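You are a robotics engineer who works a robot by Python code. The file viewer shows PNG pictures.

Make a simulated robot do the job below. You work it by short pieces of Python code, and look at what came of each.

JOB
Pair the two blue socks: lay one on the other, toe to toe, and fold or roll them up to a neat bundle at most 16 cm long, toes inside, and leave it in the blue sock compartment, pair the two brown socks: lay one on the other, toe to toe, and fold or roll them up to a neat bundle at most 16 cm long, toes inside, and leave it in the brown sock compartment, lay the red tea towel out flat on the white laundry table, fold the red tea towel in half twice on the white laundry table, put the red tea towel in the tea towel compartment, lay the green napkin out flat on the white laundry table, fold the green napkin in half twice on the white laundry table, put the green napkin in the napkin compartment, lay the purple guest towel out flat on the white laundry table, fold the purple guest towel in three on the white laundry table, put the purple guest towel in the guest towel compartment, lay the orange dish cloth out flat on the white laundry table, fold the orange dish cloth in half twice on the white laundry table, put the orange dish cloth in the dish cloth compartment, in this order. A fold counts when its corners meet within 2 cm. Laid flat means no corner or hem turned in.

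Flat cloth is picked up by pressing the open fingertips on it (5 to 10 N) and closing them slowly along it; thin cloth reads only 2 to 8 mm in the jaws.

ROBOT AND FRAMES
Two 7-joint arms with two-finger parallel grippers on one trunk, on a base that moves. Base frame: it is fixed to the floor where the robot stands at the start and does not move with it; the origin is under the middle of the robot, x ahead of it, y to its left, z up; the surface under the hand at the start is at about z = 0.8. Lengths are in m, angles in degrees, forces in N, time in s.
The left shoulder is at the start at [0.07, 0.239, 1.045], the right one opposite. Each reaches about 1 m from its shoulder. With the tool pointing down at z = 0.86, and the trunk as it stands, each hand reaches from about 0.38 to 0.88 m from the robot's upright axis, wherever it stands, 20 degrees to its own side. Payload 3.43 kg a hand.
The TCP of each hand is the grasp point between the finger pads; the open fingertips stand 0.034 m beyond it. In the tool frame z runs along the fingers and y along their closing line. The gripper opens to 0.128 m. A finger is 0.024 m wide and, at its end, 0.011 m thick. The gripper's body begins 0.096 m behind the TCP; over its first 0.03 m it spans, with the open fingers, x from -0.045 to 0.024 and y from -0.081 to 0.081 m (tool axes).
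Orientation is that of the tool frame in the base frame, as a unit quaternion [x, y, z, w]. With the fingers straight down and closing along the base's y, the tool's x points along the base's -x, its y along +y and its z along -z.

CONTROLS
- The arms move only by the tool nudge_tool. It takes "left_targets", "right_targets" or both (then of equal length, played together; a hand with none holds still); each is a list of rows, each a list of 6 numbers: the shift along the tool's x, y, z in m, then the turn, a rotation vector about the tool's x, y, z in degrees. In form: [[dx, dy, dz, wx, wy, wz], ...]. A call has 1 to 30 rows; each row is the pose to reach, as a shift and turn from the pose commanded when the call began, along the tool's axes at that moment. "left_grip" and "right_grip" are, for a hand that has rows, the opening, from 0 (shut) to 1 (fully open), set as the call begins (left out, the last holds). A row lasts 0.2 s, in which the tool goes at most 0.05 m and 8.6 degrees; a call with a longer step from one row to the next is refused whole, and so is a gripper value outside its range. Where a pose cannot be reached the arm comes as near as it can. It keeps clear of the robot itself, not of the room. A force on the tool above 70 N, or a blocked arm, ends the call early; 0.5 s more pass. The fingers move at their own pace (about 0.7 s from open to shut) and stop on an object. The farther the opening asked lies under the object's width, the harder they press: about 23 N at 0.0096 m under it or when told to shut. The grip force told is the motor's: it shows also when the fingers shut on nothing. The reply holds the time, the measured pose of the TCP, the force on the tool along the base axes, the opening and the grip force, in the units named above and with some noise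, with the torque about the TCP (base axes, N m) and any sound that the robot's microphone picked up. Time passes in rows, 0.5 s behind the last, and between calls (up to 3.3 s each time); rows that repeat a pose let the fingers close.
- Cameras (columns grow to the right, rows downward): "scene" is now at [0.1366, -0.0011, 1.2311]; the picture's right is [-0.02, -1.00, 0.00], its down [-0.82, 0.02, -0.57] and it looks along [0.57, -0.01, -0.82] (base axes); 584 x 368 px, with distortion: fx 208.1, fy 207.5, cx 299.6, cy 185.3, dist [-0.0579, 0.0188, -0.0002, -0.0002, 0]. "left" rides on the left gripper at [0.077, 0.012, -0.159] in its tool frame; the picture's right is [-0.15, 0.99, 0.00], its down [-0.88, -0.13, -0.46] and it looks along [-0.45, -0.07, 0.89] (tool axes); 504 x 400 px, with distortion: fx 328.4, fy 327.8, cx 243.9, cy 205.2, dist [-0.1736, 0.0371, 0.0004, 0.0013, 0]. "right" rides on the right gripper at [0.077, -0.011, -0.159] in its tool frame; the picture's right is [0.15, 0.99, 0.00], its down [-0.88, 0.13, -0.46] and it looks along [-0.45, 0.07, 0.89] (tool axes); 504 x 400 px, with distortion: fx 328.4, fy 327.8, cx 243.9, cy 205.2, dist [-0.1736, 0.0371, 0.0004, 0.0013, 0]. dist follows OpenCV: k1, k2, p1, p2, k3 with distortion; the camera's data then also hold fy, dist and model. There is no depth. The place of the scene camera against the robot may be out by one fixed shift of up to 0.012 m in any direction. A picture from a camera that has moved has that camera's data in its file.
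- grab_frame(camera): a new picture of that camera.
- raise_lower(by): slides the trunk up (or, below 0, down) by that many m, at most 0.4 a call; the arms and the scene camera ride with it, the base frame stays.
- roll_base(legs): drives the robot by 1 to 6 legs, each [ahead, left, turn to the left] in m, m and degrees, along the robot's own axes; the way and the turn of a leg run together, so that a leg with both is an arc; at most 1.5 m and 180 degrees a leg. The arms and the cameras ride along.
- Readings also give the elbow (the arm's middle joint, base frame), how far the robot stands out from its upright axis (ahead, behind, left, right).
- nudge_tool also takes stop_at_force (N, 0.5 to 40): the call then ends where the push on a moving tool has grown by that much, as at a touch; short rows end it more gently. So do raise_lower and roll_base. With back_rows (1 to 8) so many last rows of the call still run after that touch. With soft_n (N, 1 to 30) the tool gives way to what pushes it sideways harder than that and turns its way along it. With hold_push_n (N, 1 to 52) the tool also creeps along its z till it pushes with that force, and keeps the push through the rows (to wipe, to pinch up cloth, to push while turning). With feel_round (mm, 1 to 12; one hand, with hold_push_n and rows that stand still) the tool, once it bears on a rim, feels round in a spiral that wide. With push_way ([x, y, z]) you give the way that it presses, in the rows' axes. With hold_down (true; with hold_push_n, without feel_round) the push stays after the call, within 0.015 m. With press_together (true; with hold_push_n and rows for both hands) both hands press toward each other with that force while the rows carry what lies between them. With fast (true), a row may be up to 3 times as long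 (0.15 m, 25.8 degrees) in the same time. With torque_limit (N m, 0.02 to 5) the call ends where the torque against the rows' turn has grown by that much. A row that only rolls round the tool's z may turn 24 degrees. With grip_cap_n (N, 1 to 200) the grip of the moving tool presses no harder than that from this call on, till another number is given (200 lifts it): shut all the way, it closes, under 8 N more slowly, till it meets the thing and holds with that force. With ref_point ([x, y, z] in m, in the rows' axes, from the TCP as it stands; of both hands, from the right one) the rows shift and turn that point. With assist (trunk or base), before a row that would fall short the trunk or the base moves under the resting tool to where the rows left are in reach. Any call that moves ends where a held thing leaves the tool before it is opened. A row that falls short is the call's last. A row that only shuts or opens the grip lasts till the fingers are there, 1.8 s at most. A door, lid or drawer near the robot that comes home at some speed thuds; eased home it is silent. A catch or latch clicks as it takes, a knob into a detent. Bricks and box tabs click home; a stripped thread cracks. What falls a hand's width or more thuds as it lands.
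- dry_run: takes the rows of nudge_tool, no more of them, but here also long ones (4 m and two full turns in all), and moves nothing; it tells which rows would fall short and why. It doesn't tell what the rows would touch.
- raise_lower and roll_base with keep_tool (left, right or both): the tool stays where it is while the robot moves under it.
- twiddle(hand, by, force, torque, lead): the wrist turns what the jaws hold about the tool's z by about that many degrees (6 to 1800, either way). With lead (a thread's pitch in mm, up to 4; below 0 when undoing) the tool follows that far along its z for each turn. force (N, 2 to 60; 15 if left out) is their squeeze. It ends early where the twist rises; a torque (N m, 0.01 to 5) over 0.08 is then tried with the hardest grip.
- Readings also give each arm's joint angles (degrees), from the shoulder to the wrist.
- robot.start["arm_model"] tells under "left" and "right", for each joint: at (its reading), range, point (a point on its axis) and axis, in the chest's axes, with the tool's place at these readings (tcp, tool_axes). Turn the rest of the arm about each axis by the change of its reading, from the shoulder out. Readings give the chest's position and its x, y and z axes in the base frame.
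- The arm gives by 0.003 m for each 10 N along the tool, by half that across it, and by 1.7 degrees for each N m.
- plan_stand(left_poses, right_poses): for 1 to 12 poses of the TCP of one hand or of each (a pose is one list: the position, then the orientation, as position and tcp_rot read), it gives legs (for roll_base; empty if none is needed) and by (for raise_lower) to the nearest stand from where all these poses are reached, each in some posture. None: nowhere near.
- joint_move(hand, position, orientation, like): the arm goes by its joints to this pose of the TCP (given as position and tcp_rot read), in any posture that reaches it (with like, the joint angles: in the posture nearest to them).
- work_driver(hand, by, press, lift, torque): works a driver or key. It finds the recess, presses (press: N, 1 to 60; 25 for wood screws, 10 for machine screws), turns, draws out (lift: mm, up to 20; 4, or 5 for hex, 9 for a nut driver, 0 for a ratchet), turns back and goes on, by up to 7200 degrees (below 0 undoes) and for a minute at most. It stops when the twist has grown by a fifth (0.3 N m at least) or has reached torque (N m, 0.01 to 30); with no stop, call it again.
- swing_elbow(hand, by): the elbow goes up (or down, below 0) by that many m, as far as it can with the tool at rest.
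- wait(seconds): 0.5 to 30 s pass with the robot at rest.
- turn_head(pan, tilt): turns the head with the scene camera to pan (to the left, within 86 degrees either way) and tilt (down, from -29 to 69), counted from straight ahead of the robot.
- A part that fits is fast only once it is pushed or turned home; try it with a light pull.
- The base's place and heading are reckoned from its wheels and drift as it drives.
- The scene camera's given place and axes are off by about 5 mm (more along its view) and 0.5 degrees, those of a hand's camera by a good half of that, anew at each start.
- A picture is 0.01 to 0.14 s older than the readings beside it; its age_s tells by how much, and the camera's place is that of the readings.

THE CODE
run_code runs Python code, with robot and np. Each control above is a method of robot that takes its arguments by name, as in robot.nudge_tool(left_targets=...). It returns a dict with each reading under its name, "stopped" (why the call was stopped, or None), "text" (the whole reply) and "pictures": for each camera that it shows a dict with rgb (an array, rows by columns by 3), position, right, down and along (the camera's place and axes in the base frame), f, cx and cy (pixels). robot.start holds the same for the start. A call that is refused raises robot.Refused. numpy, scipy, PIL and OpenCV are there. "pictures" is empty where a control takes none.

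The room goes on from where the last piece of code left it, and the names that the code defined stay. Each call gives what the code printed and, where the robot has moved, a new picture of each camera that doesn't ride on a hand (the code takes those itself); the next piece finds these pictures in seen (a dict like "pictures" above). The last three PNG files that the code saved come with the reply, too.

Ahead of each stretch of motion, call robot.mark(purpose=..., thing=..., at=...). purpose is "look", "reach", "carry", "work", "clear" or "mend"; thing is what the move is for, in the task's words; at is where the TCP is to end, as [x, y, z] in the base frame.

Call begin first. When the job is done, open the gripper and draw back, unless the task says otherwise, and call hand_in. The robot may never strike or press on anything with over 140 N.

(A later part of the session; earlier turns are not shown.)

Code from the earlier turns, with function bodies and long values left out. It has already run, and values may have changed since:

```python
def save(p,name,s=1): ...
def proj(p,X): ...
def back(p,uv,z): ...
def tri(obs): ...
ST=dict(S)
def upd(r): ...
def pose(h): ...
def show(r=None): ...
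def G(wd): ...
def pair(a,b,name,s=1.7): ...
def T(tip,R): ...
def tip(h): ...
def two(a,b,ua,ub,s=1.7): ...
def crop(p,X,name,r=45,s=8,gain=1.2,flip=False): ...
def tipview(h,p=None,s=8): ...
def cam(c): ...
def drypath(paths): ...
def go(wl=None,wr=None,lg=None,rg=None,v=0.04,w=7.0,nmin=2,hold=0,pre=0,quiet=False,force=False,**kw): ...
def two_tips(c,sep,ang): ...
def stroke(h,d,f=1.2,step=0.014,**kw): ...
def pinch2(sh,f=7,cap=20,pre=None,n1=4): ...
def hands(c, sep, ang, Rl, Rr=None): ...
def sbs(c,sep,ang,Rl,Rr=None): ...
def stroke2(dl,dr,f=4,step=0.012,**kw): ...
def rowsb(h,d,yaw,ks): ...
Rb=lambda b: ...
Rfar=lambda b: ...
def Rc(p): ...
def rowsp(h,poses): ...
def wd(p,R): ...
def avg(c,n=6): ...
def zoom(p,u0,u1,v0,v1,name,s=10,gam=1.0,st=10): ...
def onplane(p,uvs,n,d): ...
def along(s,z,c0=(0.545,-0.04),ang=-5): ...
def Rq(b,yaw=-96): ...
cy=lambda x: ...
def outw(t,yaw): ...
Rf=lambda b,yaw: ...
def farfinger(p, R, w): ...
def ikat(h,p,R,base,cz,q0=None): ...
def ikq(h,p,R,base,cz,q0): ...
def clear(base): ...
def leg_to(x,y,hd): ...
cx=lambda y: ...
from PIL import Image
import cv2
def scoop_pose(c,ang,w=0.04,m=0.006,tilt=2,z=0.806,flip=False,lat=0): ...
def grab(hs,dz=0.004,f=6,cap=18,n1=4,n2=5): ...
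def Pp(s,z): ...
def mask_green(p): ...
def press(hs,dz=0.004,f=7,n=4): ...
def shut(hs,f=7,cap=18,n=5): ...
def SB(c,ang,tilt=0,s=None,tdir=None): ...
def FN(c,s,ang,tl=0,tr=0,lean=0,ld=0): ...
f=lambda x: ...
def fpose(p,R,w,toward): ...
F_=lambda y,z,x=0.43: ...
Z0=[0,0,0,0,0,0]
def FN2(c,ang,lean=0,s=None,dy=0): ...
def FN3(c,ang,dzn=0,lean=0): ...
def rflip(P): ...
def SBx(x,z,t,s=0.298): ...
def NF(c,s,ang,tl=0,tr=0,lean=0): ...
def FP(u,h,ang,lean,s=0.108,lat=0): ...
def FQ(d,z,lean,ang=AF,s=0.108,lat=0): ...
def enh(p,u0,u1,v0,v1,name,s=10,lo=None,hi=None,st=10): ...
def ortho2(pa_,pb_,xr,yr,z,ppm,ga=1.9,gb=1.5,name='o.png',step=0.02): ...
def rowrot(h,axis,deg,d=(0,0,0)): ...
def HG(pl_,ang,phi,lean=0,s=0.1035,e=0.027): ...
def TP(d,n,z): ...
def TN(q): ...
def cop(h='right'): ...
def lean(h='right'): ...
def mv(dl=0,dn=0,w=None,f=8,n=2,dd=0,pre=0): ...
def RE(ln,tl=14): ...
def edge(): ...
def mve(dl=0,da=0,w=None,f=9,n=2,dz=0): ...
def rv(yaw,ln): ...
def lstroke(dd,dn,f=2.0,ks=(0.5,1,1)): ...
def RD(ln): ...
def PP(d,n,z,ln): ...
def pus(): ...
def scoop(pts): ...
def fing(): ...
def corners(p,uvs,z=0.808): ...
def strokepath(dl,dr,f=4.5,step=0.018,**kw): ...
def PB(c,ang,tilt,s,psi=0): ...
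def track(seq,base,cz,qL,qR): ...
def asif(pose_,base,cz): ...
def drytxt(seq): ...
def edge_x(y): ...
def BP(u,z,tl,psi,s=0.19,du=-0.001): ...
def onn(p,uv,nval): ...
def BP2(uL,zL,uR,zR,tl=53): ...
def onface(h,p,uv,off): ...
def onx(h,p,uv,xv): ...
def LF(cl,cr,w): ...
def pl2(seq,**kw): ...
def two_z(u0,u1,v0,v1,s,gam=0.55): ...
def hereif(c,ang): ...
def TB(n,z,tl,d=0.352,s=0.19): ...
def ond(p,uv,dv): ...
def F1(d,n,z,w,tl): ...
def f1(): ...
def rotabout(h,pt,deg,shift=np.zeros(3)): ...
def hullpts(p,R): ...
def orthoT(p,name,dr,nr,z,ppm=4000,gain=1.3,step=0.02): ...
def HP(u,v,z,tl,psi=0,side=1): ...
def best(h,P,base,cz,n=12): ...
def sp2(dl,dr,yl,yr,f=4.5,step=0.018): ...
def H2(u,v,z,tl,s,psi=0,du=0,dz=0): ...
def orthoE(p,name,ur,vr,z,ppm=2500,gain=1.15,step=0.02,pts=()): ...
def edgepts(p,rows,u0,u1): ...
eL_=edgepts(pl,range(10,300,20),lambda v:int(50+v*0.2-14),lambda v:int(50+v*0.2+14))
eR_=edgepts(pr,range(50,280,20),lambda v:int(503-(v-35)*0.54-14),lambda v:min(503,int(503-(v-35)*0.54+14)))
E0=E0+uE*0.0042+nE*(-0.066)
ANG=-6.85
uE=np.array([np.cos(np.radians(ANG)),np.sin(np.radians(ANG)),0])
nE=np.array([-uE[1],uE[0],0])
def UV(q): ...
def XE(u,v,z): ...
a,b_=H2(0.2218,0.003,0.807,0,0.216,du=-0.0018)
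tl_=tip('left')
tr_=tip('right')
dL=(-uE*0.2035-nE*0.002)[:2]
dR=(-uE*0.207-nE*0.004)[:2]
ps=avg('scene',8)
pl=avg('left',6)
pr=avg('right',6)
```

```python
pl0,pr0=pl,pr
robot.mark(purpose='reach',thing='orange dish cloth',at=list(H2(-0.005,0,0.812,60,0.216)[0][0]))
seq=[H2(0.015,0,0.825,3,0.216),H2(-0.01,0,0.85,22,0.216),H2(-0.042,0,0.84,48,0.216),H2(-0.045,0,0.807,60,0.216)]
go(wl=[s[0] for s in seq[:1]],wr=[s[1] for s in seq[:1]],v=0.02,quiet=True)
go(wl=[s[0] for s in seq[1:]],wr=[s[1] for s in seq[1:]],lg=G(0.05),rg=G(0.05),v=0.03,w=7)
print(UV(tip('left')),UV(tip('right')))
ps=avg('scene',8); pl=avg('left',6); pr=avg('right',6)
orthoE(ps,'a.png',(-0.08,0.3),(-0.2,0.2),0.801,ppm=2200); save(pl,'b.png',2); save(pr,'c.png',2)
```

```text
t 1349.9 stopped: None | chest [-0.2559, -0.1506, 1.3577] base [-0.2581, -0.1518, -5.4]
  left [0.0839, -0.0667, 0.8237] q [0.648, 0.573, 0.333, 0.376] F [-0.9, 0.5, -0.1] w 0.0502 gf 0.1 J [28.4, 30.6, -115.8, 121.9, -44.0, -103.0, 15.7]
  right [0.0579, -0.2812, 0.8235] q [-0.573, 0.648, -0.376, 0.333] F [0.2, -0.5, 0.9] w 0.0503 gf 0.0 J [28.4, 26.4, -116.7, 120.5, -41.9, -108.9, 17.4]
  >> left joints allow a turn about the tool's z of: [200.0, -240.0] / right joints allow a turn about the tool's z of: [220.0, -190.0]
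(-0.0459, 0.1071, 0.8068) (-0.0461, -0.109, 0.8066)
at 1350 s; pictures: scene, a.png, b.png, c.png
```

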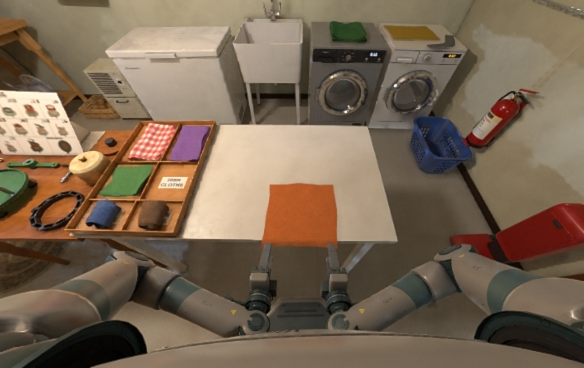

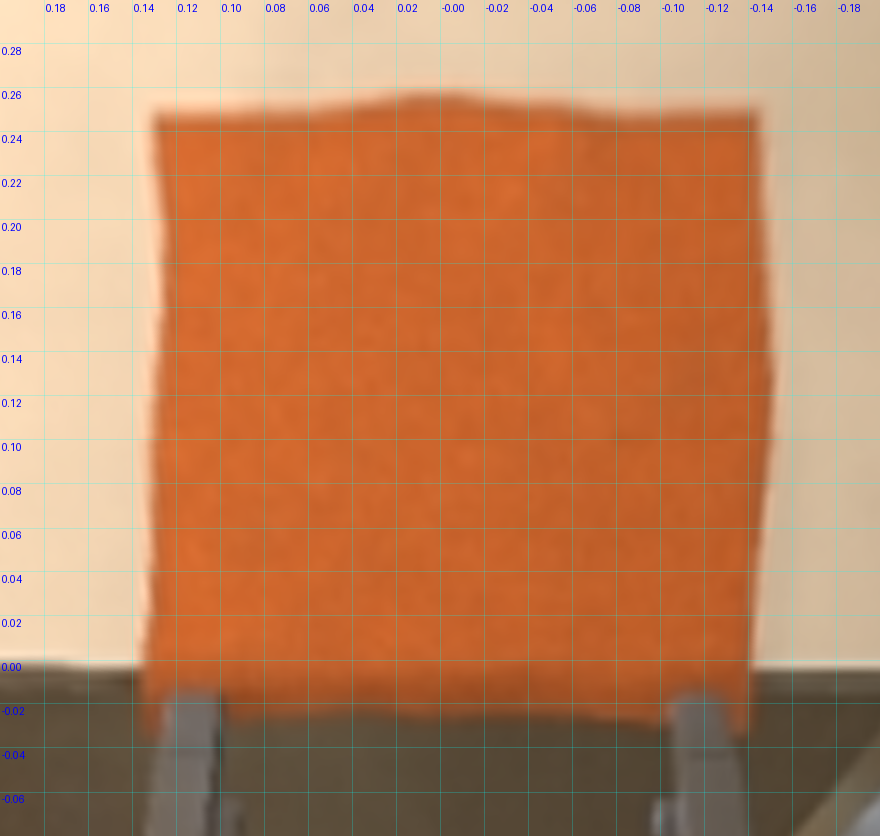

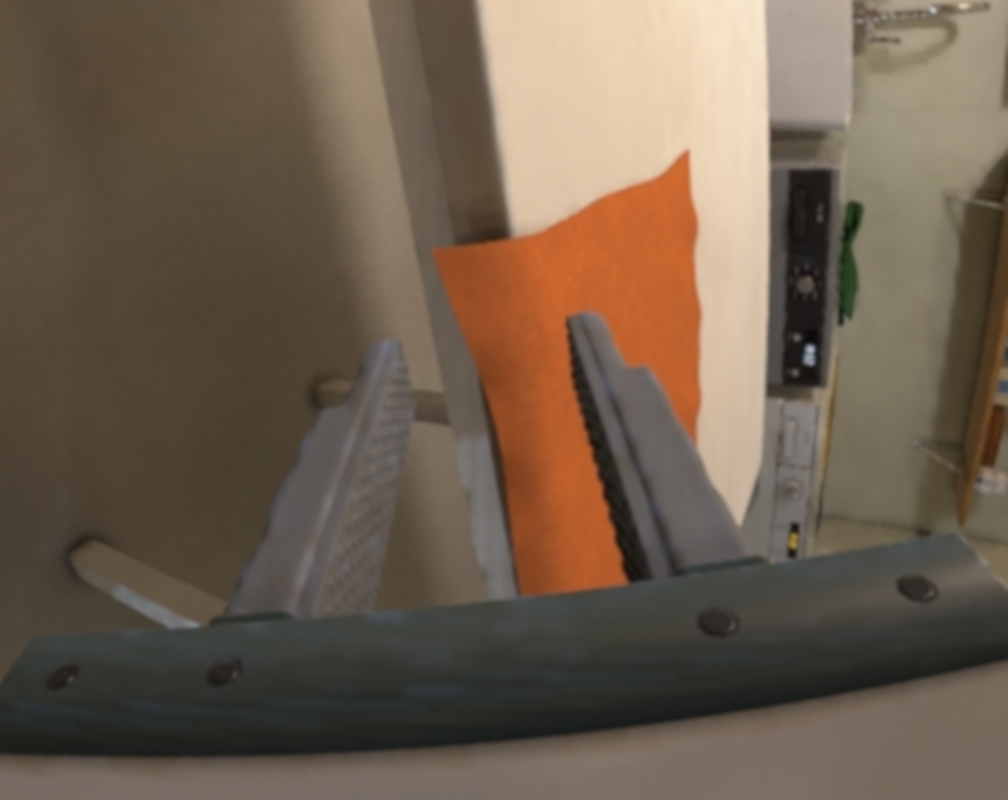

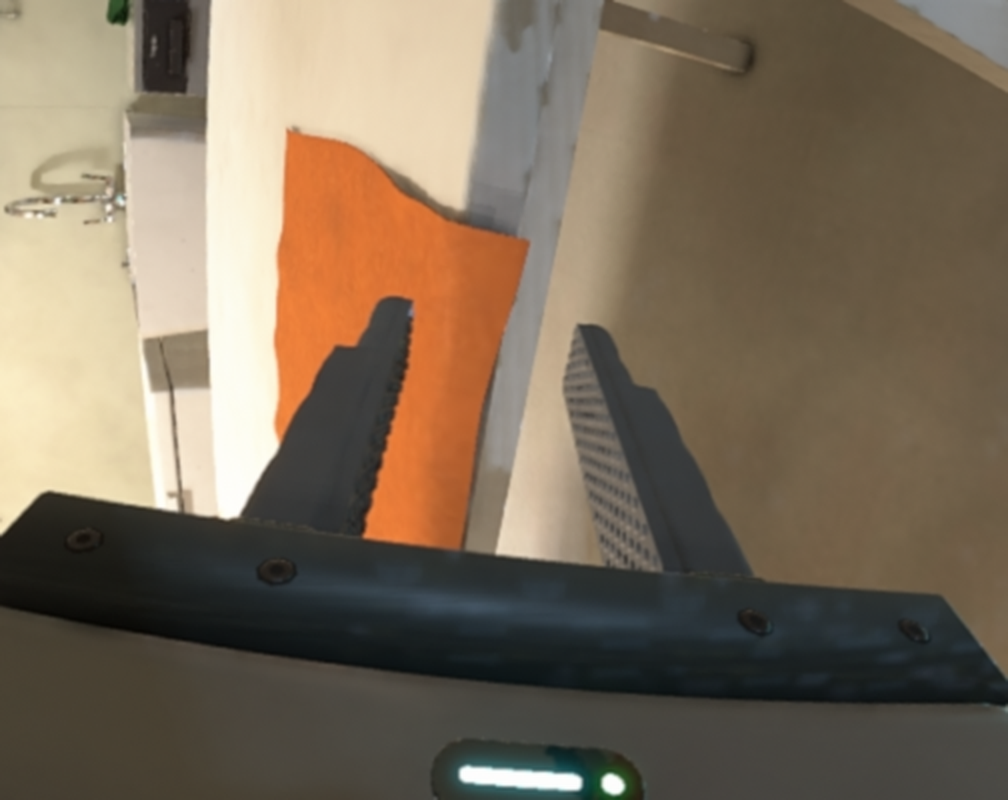

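```python
for a in (tri([(pl0,(157.6,141.2)),(pl,(216.2,124.2))]),tri([(pr0,(328.4,132.2)),(pr,(264.4,119.8))])):
    print(a, UV(a[0] if isinstance(a,tuple) else a))
print('edge L',[UV(q) for q in back(pl,[(254.5,105),(247,50)],0.80)],'edge R',[UV(q) for q in back(pr,[(233.5,100),(240,50)],0.80)])
print('FL',UV(back(pl,[(344.3,74.5)],0.802)[0]),'FR',UV(back(pr,[(143,64.3)],0.802)[0]))
# hem profile at the grips: intersect rays with v=const planes
def onv(p,uv,v):
    o=np.array(p['position']); q=back(p,[uv],0.7)[0]; d=q-o; k=(v-(o-E0)@nE)/(d@nE); return UV(o+k*d)
print([onv(pl,uv,v) for uv,v in (((232,165),0.115),((236,175),0.108))],[onv(pr,uv,v) for uv,v in (((254,158),-0.115),((251,170),-0.108))])
```

```text
(array([ 0.129 , -0.0396,  0.7874]), [0.0013, 0.0013]) (-0.0339, 0.1395, 0.7874)
(array([ 0.0962, -0.3176,  0.7896]), [0.0001, 0.0001]) (-0.0333, -0.1404, 0.7896)
edge L [(-0.0025, 0.1458, 0.8), (-0.0023, 0.1832, 0.8)] edge R [(-0.0076, -0.1475, 0.8), (-0.0069, -0.1809, 0.8)]
FL (0.2527, 0.1338, 0.802) FR (0.2411, -0.1429, 0.802)
[(-0.0402, 0.115, 0.7983), (-0.0401, 0.108, 0.8)] [(-0.0357, -0.115, 0.7943), (-0.0393, -0.108, 0.7975)]
at 1350 s; pictures: none, as the robot has not moved
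```

```python
def LC(uc,zc,w,tl=60,s=0.216,v=0,du=0,dz=0):
    "both hands from the lower fingertip's inner corner"
    return H2(uc+w/2*np.cos(np.radians(tl)),v,zc+w/2*np.sin(np.radians(tl)),tl,s,du=du,dz=dz)
def go2(seq,**kw): return go(wl=[s[0] for s in seq],wr=[s[1] for s in seq],**kw)
go2([LC(-0.04,0.776,0.042),LC(-0.0095,0.7745,0.042)],lg=G(0.042),rg=G(0.042),v=0.01,quiet=True)
print(UV(tip('left')),UV(tip('right')),ST['left_contact_force'],ST['right_contact_force'],ST['left_width'],ST['right_width'])
p1l=avg('left',3); p1r=avg('right',3)
go2([LC(-0.0095,0.782,0.042),LC(-0.0105,0.795,0.042)],v=0.006)
pl=avg('left',4); pr=avg('right',4)
def four(ims,name,box=(150,370,70,260),s=3):
    u0,u1,v0,v1=box; o=[]
    for p in ims:
        o.append(np.asarray(Image.fromarray(np.clip(p['rgb'][v0:v1,u0:u1],0,255).astype(np.uint8)).resize(((u1-u0)*s,(v1-v0)*s),Image.BICUBIC)))
    A=np.concatenate(o[:2],1)
    if len(o)>2: A=np.concatenate([A,np.concatenate(o[2:],1)],0)
    Image.fromarray(A).save(name)
four([p1l,p1r,pl,pr],'a.png')
```

```text
(0.0013, 0.1079, 0.7934) (0.001, -0.1064, 0.7926) [-1.0, 1.0, -0.5] [-0.3, 0.1, -0.4] 0.0421 0.0424
t 1353.1 stopped: None | chest [-0.2579, -0.1497, 1.3558] base [-0.2581, -0.1518, -5.4]
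  left [0.1307, -0.0698, 0.829] q [0.648, 0.573, 0.333, 0.376] F [0.8, -0.4, -0.6] w 0.0421 gf 0.1 J [29.5, 32.5, -109.1, 121.4, -40.4, -97.1, 12.8]
  right [0.1041, -0.2868, 0.8298] q [-0.577, 0.647, -0.372, 0.332] F [-0.9, 0.5, -0.3] w 0.0424 gf 0.0 J [26.5, 29.7, -106.0, 120.6, -40.5, -100.3, 11.2]
  >> left joints allow a turn about the tool's z of: [220.0, -240.0] / right joints allow a turn about the tool's z of: [220.0, -210.0]
at 1353 s; pictures: scene, a.png
```

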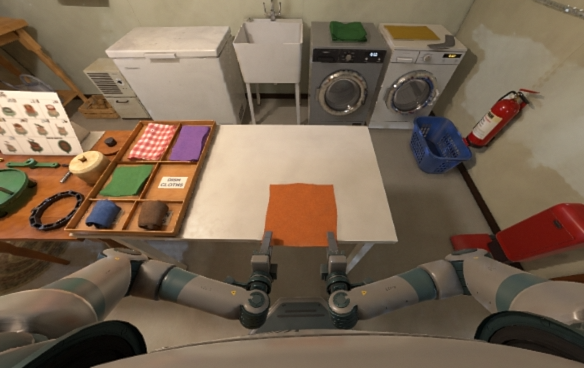

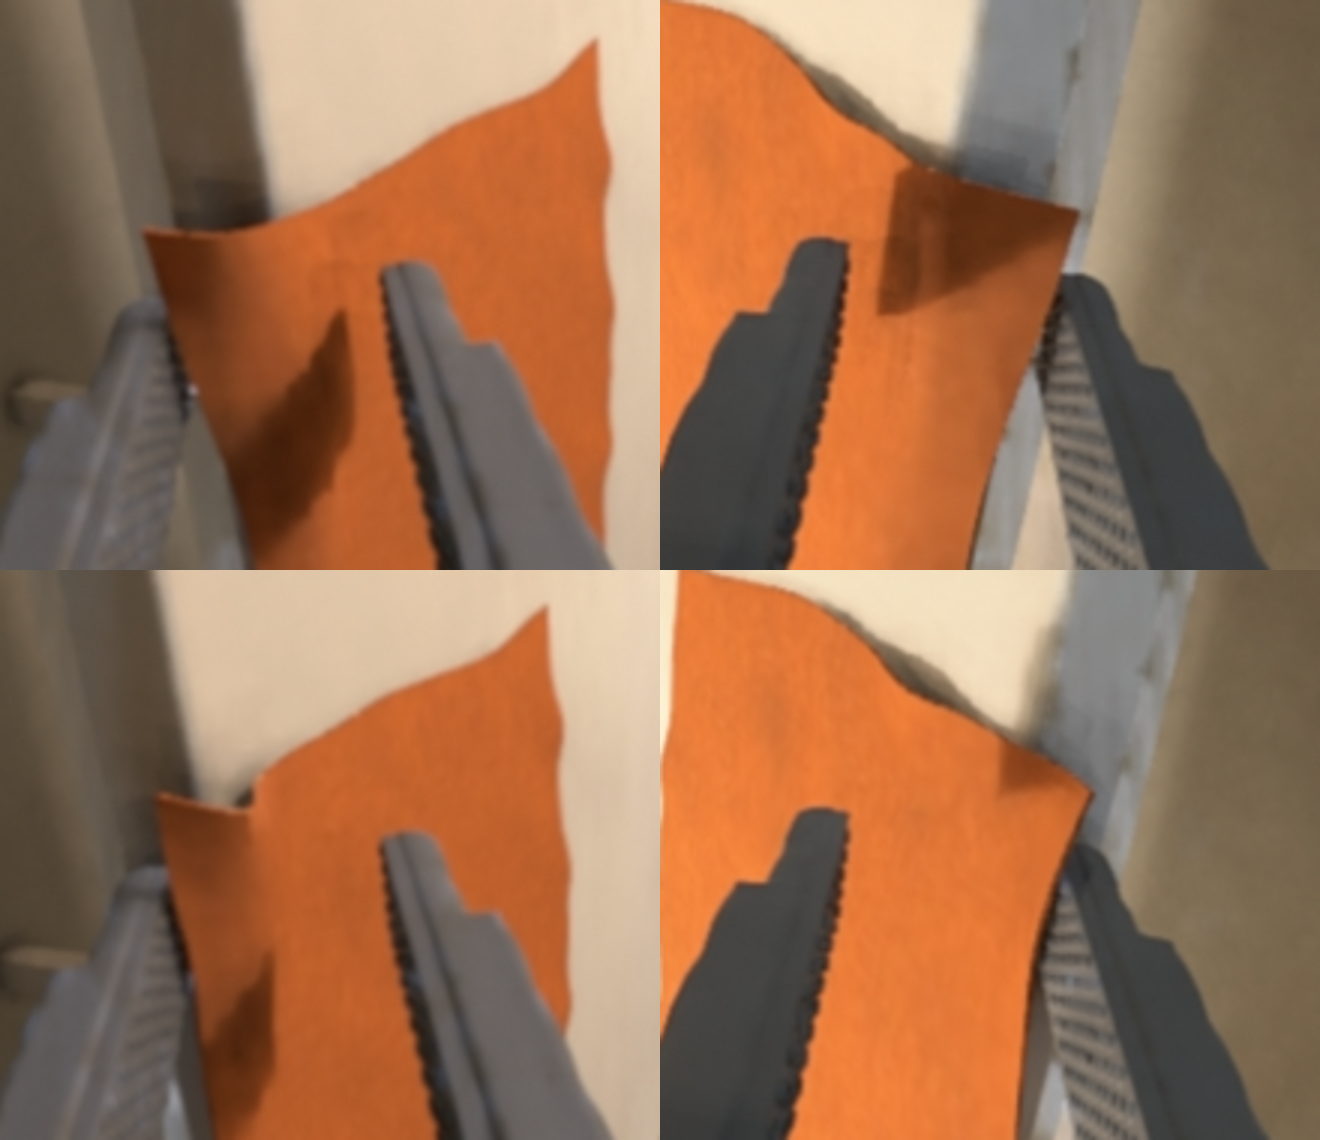

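```python
print('L after approach',onv(p1l,(197.7,146.3),0.1395),'L now',onv(pl,(202.3,144.3),0.1395))
print('R after approach',onv(p1r,(289.7,140.0),-0.1404),'R now',onv(pr,(294,144),-0.1404))
ps=avg('scene',10); zoom(ps,255,345,222,258,'a.png',s=14,gam=0.8)
pl=avg('left',8); pr=avg('right',8)
zoom(pl,180,270,125,230,'b.png',s=9,gam=0.8); zoom(pr,240,330,120,225,'c.png',s=9,gam=0.8)
def padpts(h,p):
    P,R=pose(h); w=ST[h+'_width']; sg=-1 if (R[:,1]@np.array([0,0,1]))>0 else 1
    return [np.round(proj(p,np.array([P+R@np.array([x,sg*w/2,0.034-d]) for x in (0.012,-0.012)])),1).tolist() for d in (0,0.01,0.02,0.03)]
print(padpts('left',pl)); print(padpts('right',pr))
```

```text
L after approach (-0.024, 0.1395, 0.7841) L now (-0.0192, 0.1395, 0.8027)
R after approach (-0.0332, -0.1404, 0.7896) R now (-0.0351, -0.1404, 0.8075)
[[[205.8, 166.8], [213.0, 201.3]], [[204.1, 172.5], [211.6, 208.2]], [[202.2, 178.8], [210.2, 215.8]], [[200.1, 185.7], [208.6, 224.1]]]
[[[279.5, 160.1], [272.4, 194.3]], [[281.1, 165.7], [273.6, 201.2]], [[282.9, 171.9], [274.9, 208.7]], [[284.9, 178.8], [276.4, 216.9]]]
at 1353 s; pictures: a.png, b.png, c.png
```

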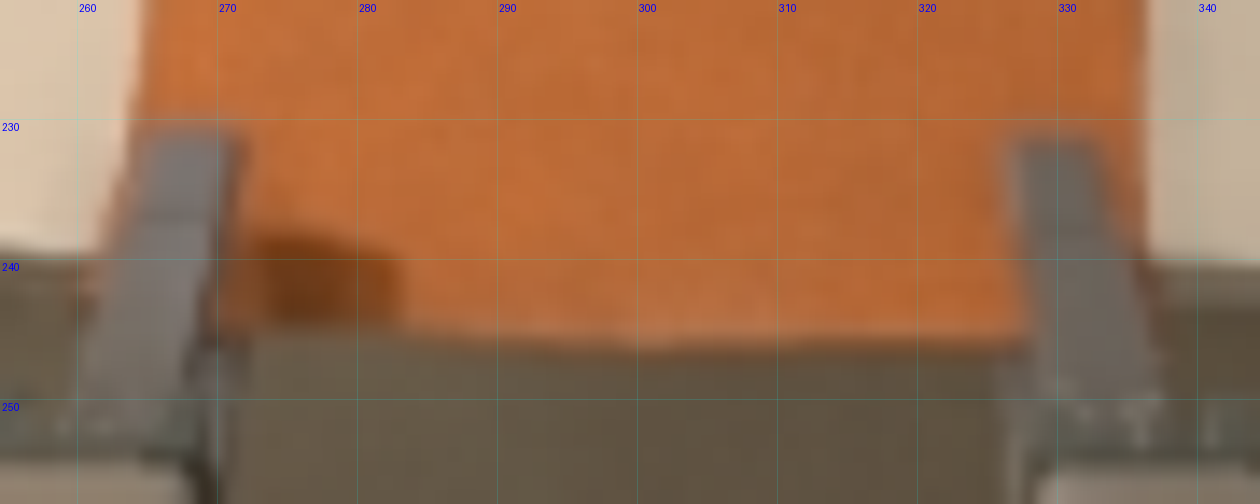

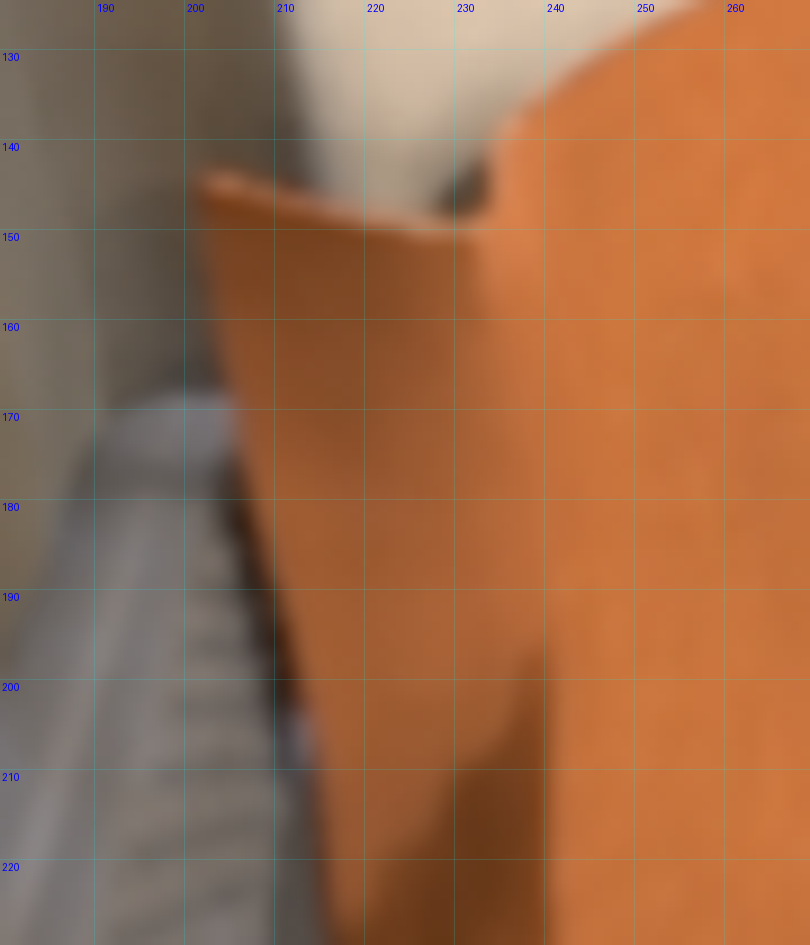

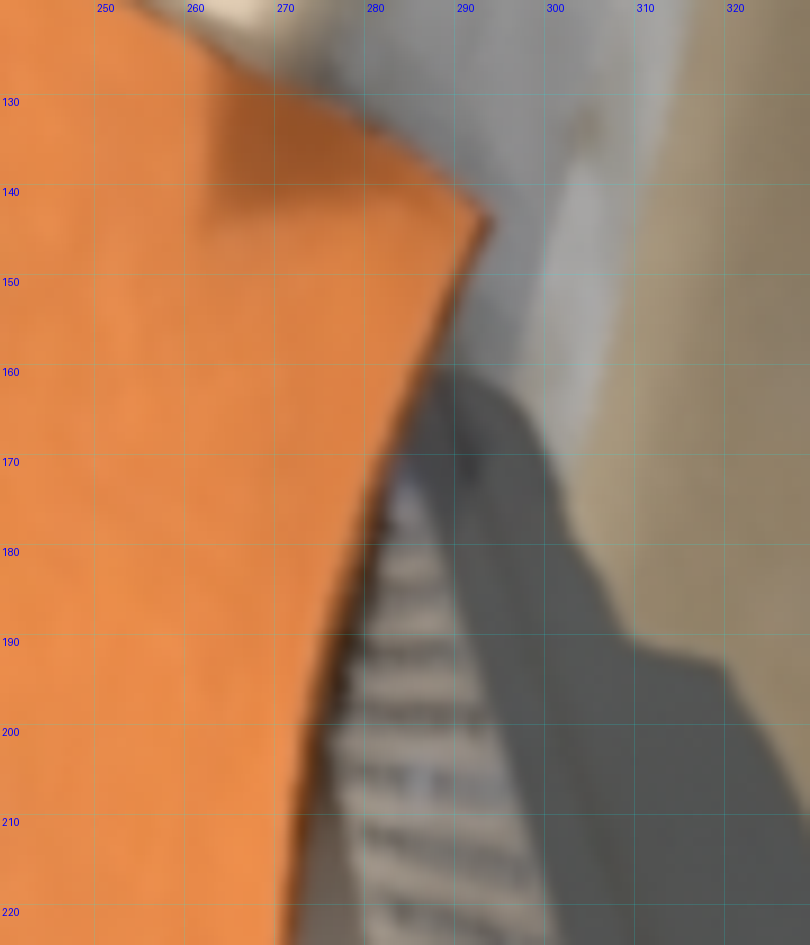

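```python
robot.mark(purpose='mend',thing='orange dish cloth',at=list(LC(-0.009,0.764,0.058)[0][0]))
go(wl=[LC(-0.021,0.790,0.042)[0],LC(-0.022,0.78,0.042)[0]],v=0.006,quiet=True)
go(wl=[LC(-0.016,0.763,0.058)[0]],lg=G(0.058),v=0.006,nmin=3)
pl=avg('left',6); pr=avg('right',4)
print(UV(tip('left')))
zoom(pl,170,290,110,230,'b.png',s=8,gam=0.8); print(padpts('left',pl))
```

```text
t 1355.8 stopped: None | chest [-0.2579, -0.1497, 1.3558] base [-0.2581, -0.1518, -5.4]
  left [0.129, -0.0687, 0.8043] q [0.646, 0.575, 0.334, 0.375] F [-1.0, -1.2, 0.2] w 0.0586 gf 0.2 J [27.8, 31.8, -108.6, 117.0, -41.2, -94.8, 15.2]
  right [0.104, -0.2867, 0.83] q [-0.577, 0.647, -0.372, 0.332] F [0.3, -0.3, 0.1] w 0.0424 gf 0.0 J [26.5, 29.7, -106.0, 120.6, -40.6, -100.4, 11.2]
  >> left joints allow a turn about the tool's z of: [220.0, -240.0]
(-0.0009, 0.1107, 0.7874)
[[[193.5, 167.5], [201.1, 201.8]], [[191.2, 173.2], [199.3, 208.7]], [[188.7, 179.5], [197.3, 216.3]], [[185.9, 186.3], [195.2, 224.6]]]
at 1356 s; pictures: scene, b.png
```

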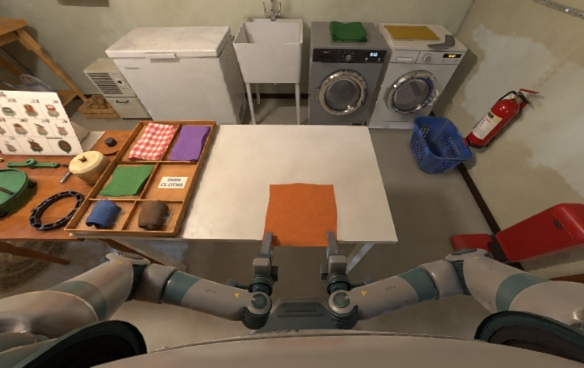

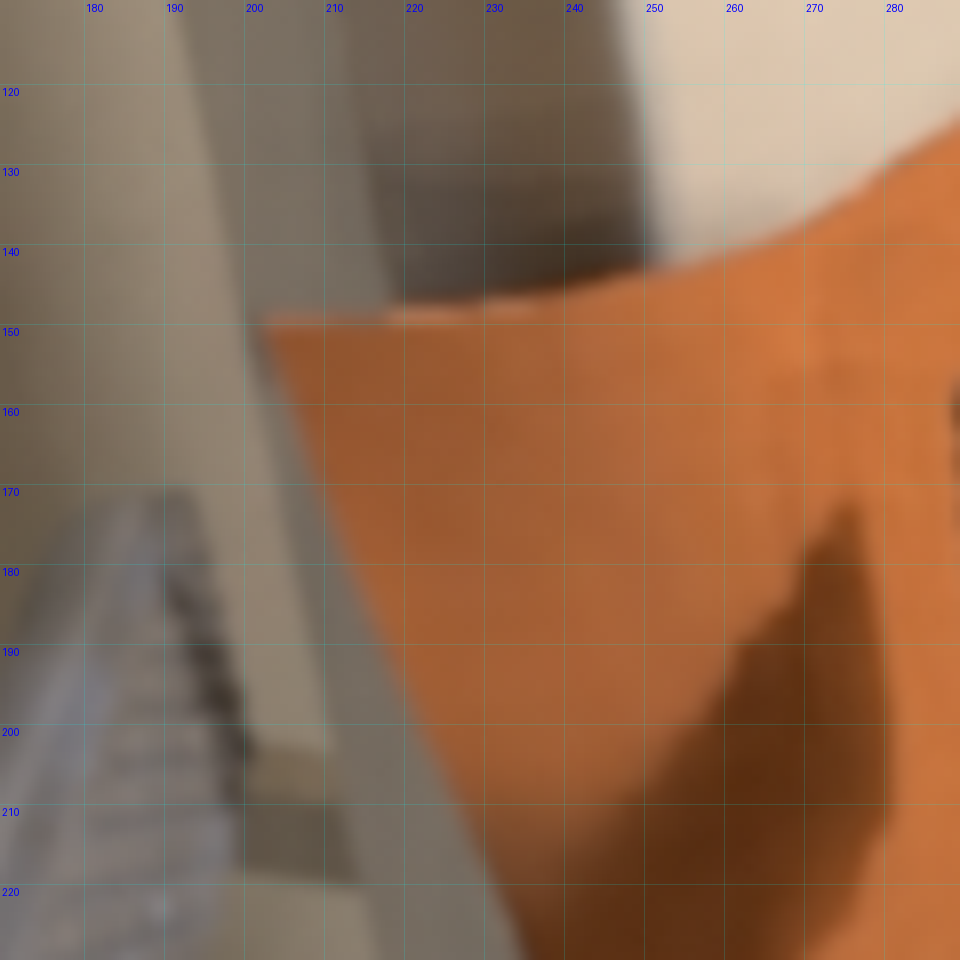

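```python
for v in (0.138,0.1395,0.141): 
    q=onv(pl,(201.5,149.5),v); print(q,np.hypot(q[0]+0.001,q[2]-0.801))
for uv in ((212,175),(222,198)):
  for v in (0.125,0.12,0.115,0.11,0.105,0.10):
    q=onv(pl,uv,v); print(uv,q,round(np.hypot(q[0]+0.001,q[2]-0.801),4))
print(UV(back(pl,[(250,130)],0.80)[0]))
```

```text
(-0.0255, 0.138, 0.7795) 0.03259601202601329
(-0.0298, 0.1395, 0.783) 0.03396233207540378
(-0.0341, 0.141, 0.7866) 0.036096675747220856
(212, 175) (-0.0299, 0.125, 0.7868) 0.0322
(212, 175) (-0.019, 0.12, 0.7781) 0.0291
(212, 175) (-0.0081, 0.115, 0.7694) 0.0324
(212, 175) (0.0029, 0.11, 0.7607) 0.0405
(212, 175) (0.0138, 0.105, 0.752) 0.0512
(212, 175) (0.0247, 0.1, 0.7433) 0.0632
(222, 198) (-0.0542, 0.125, 0.8093) 0.0538
(222, 198) (-0.0453, 0.12, 0.8025) 0.0443
(222, 198) (-0.0364, 0.115, 0.7956) 0.0358
(222, 198) (-0.0274, 0.11, 0.7888) 0.0291
(222, 198) (-0.0185, 0.105, 0.7819) 0.0259
(222, 198) (-0.0096, 0.1, 0.775) 0.0274
(-0.0052, 0.1432, 0.8)
at 1356 s; pictures: none, as the robot has not moved
```

```python
robot.mark(purpose='reach',thing='orange dish cloth',at=list(LC(-0.0098,0.795,0.058)[0][0]))
go(wl=[LC(-0.0085,0.765,0.058,v=0.002)[0],LC(-0.0085,0.775,0.058,v=0.002)[0],LC(-0.0098,0.785,0.058,v=0.002)[0],LC(-0.0105,0.793,0.058,v=0.002)[0]],v=0.005)
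pl=avg('left',6)
print(UV(tip('left')))
zoom(pl,170,290,110,230,'b.png',s=8,gam=0.8); print(padpts('left',pl))
```

```text
t 1358.0 stopped: None | chest [-0.2576, -0.1513, 1.3571] base [-0.2581, -0.1518, -5.4]
  left [0.1342, -0.0716, 0.8351] q [0.646, 0.575, 0.334, 0.375] F [-0.4, -0.5, -0.5] w 0.0586 gf 0.0 J [29.4, 32.5, -108.0, 121.9, -39.8, -97.2, 12.1]
  right [0.104, -0.2867, 0.83] q [-0.577, 0.647, -0.372, 0.332] F [-0.1, 0.9, -0.2] w 0.0424 gf 0.0 J [26.4, 29.7, -106.0, 120.4, -40.6, -100.2, 11.3]
  >> left joints allow a turn about the tool's z of: [220.0, -240.0]
(0.0046, 0.1084, 0.8182)
[[[194.1, 170.4], [201.7, 204.4]], [[191.8, 176.2], [199.9, 211.4]], [[189.3, 182.6], [197.9, 219.0]], [[186.6, 189.6], [195.8, 227.4]]]
at 1358 s; pictures: scene, b.png
```

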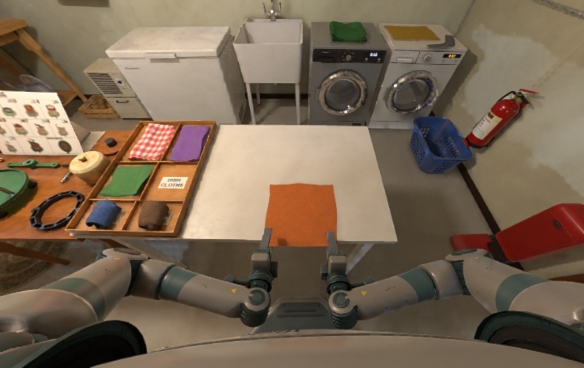

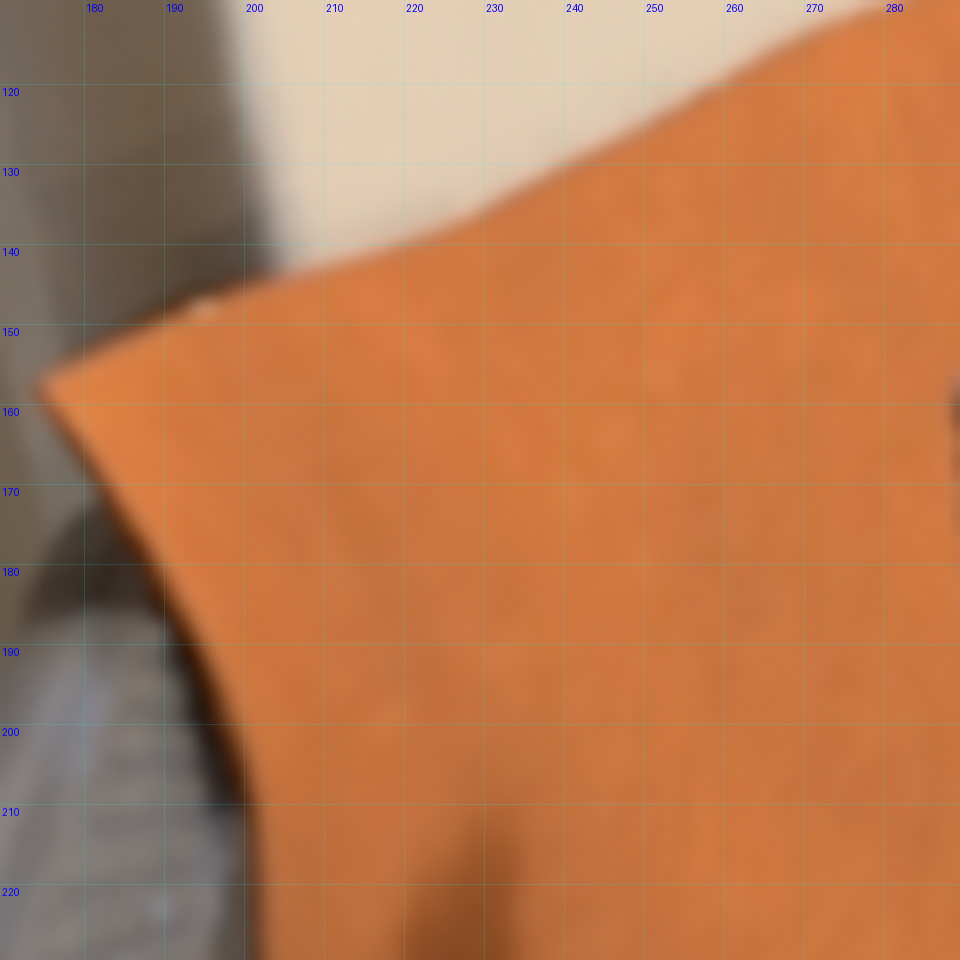

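```python
r=upd(robot.nudge_tool(left_targets=[Z0]*3,right_targets=[Z0]*3,left_grip=0,right_grip=0,grip_cap_n=18)); show(r)
pl=avg('left',6); pr=avg('right',6); ps=avg('scene',8)
print(UV(tip('left')),UV(tip('right')))
four([pl,pr],'a.png',box=(140,380,60,260),s=3)
orthoE(ps,'b.png',(-0.08,0.3),(-0.2,0.2),0.801,ppm=2200)
```

```text
t 1359.9 stopped: None | chest [-0.2576, -0.1513, 1.3571] base [-0.2581, -0.1518, -5.4]
  left [0.1337, -0.0712, 0.8356] q [0.649, 0.576, 0.33, 0.373] F [-1.0, 0.0, 0.1] w 0.002 gf 23.0 J [29.4, 32.7, -108.0, 122.2, -39.6, -96.9, 11.9]
  right [0.104, -0.2863, 0.8303] q [-0.577, 0.648, -0.372, 0.33] F [0.2, 0.7, -1.2] w 0.002 gf 23.3 J [26.4, 29.6, -105.9, 120.5, -40.4, -100.3, 11.1]
  >> left joints allow a turn about the tool's z of: [220.0, -240.0] / right joints allow a turn about the tool's z of: [220.0, -210.0]
(0.0039, 0.1086, 0.8184) (0.0, -0.1084, 0.8131)
at 1360 s; pictures: scene, a.png, b.png
```

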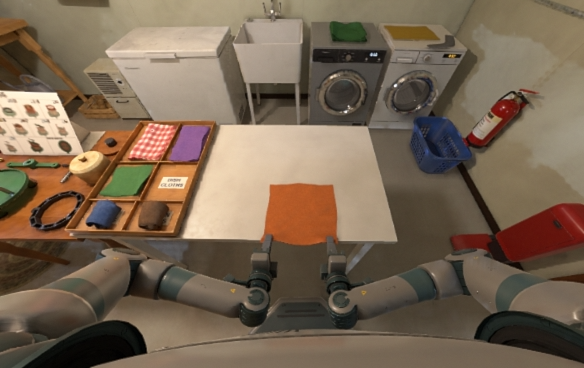

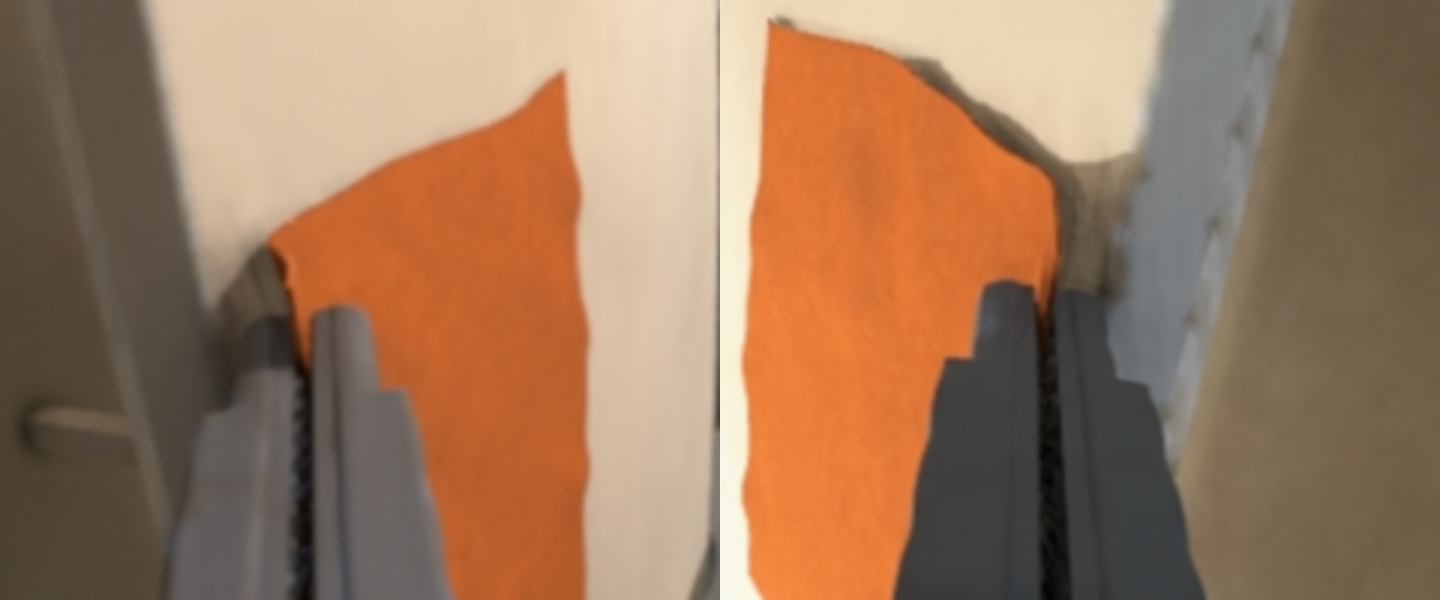

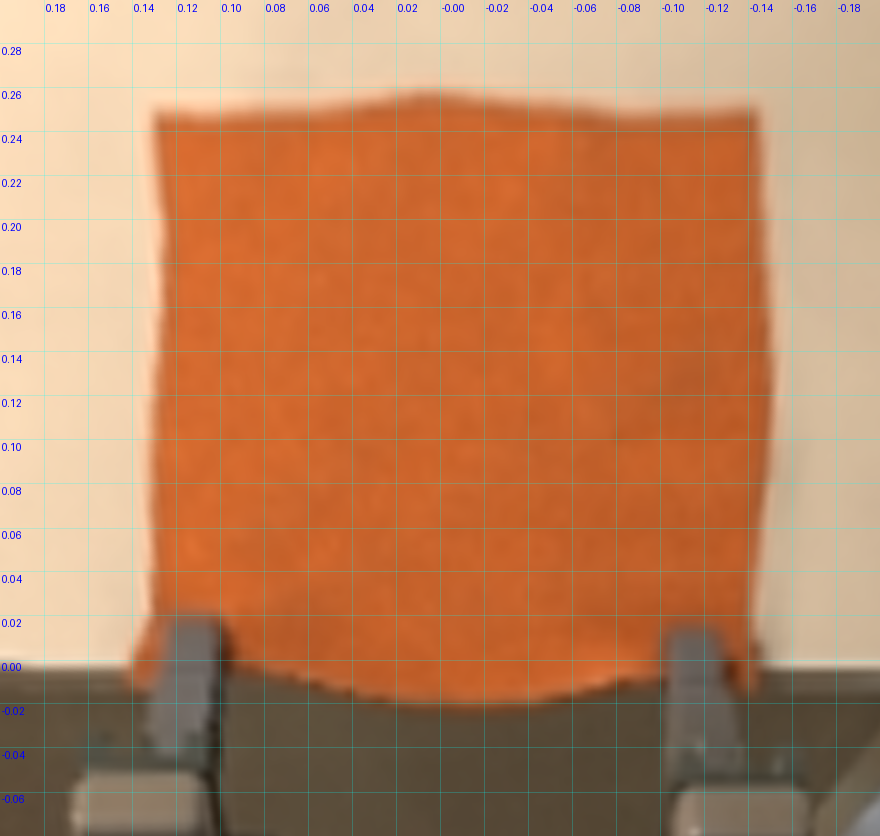

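```python
arc=[(0.012,0.04,50,0),(0.032,0.075,36,-0.001),(0.065,0.102,18,-0.002),(0.104,0.113,0,-0.003),(0.14,0.103,-10,-0.004),(0.175,0.075,-17,-0.004),(0.199,0.042,-22,-0.004),(0.208,0.022,-24,-0.004)]
seq=[H2(u,v,0.8+h,tl,0.219) for u,h,tl,v in arc]
robot.mark(purpose='work',thing='orange dish cloth',at=list(H2(0.213,-0.004,0.813,-25,0.219)[0][0]))
go2(seq[:4],v=0.02,w=6,quiet=True) if False else None
go2(seq,v=0.018,w=6)
pl=avg('left',6); pr=avg('right',6); ps=avg('scene',8)
print(UV(tip('left')),UV(tip('right')))
save(pl,'a.png',2); save(pr,'c.png',2)
orthoE(ps,'b.png',(0.02,0.32),(-0.2,0.2),0.803,ppm=2500)
```

```text
t 1364.7 stopped: None | chest [-0.2526, -0.1514, 1.3574] base [-0.2581, -0.1518, -5.4]
  left [0.3784, -0.102, 0.8533] q [0.732, 0.649, -0.139, -0.154] F [-0.1, -1.1, -0.5] w 0.002 gf 22.9 J [60.6, 9.7, -74.2, 48.7, 75.4, -97.5, -54.5]
  right [0.3537, -0.3211, 0.8529] q [-0.65, 0.731, 0.155, -0.137] F [0.1, -0.6, -0.9] w 0.002 gf 23.3 J [58.4, 11.8, -69.9, 52.4, 72.8, -99.1, -50.8]
  >> left joints allow a turn about the tool's z of: [110.0, -230.0] / right joints allow a turn about the tool's z of: [230.0, -120.0]
(0.2074, 0.1071, 0.8222) (0.209, -0.1132, 0.8218)
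at 1365 s; pictures: scene, a.png, c.png, b.png
```

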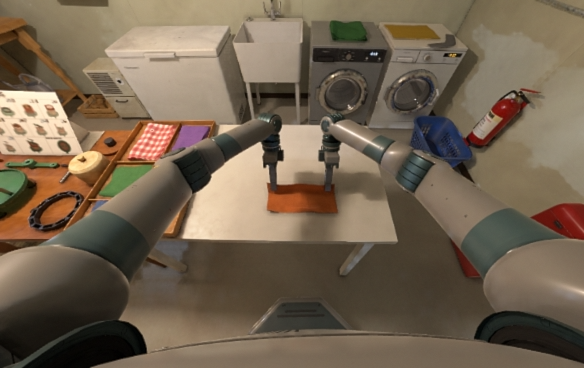

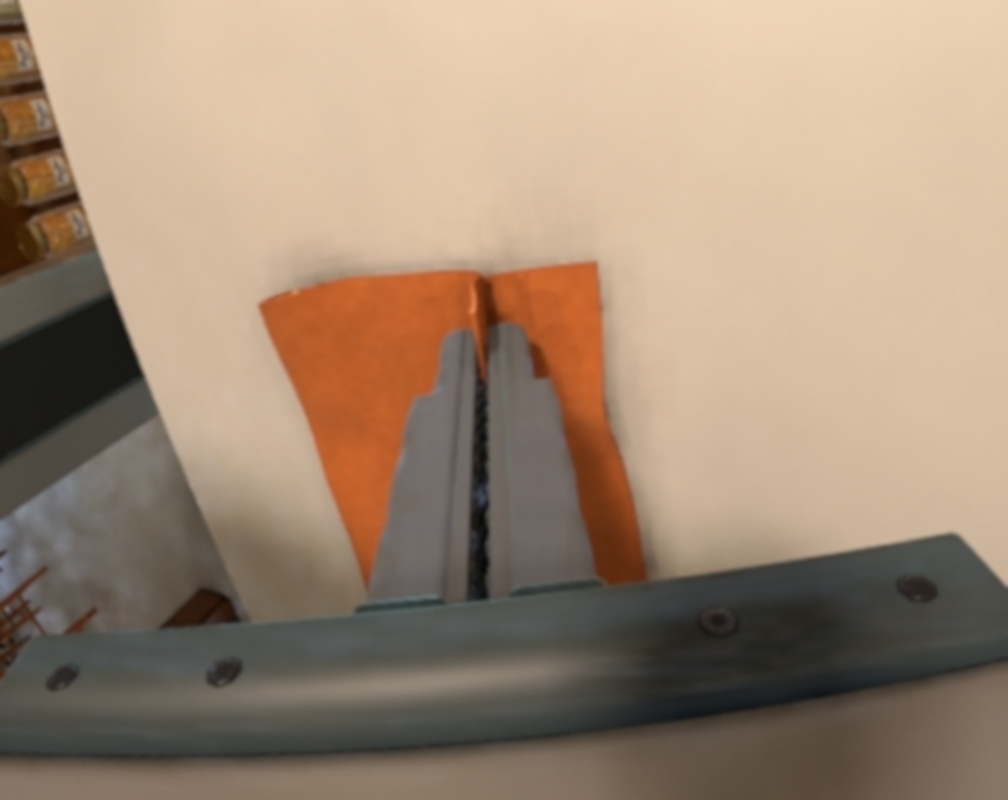

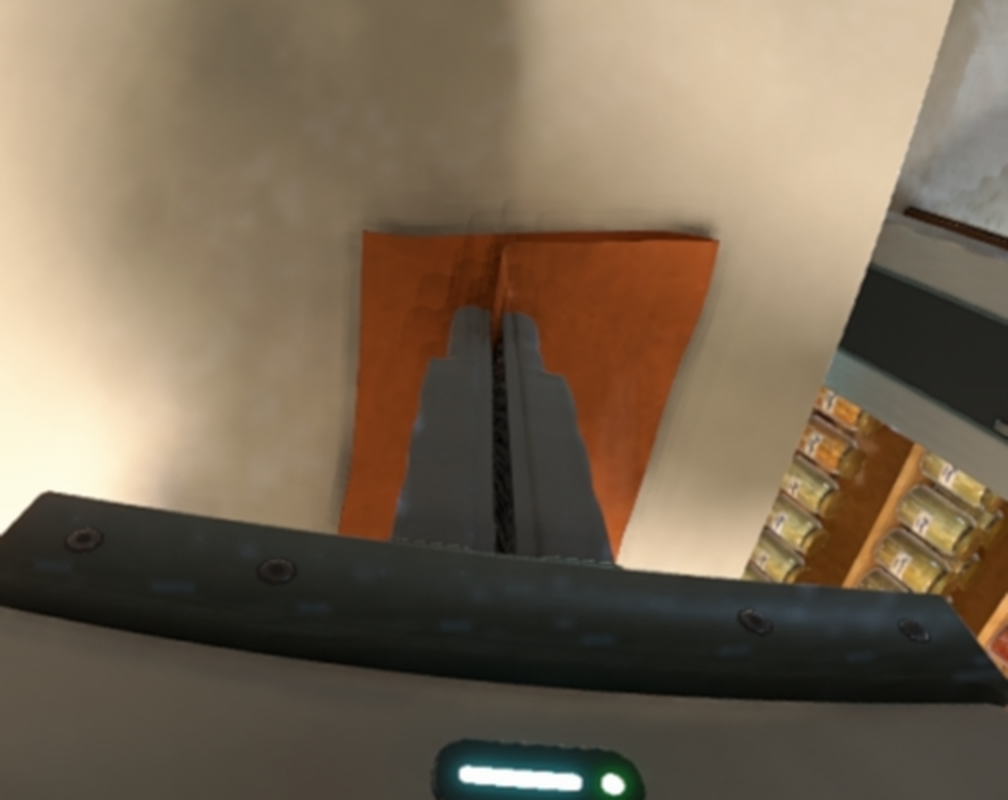

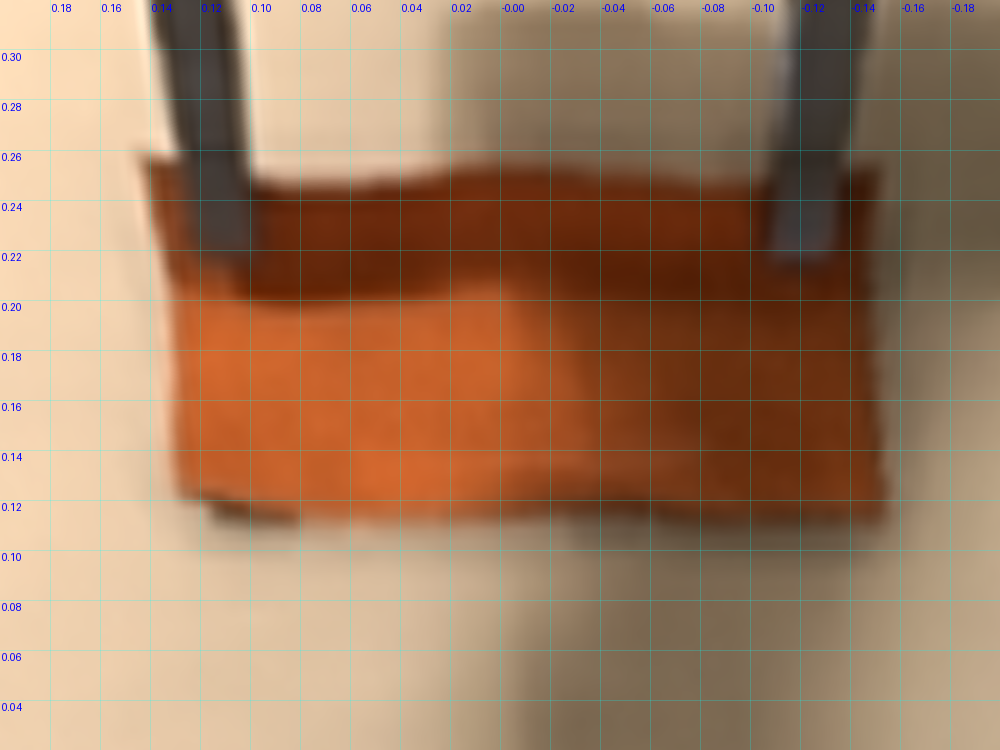

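```python
print('FL',UV(back(pl,[(298.5,130.5)],0.802)[0]),'FR',UV(back(pr,[(181.3,115.3)],0.802)[0]))
for z in (0.804,0.808,0.812): print(z,'crease L',UV(back(pl,[(129.5,152)],z)[0]),'crease R',UV(back(pr,[(359.3,120.5)],z)[0]))
orthoE(pl,'a.png',(0.08,0.27),(0.0,0.17),0.804,ppm=5000,gain=1.3,step=0.01); orthoE(pr,'b.png',(0.08,0.27),(-0.17,0.0),0.804,ppm=5000,gain=1.6,step=0.01)
```

```text
FL (0.2423, 0.1322, 0.802) FR (0.2471, -0.1458, 0.802)
0.804 crease L (0.1017, 0.1214, 0.804) crease R (0.1067, -0.1503, 0.804)
0.808 crease L (0.1058, 0.1227, 0.808) crease R (0.1107, -0.1512, 0.808)
0.812 crease L (0.1099, 0.124, 0.812) crease R (0.1147, -0.152, 0.812)
at 1365 s; pictures: a.png, b.png
```

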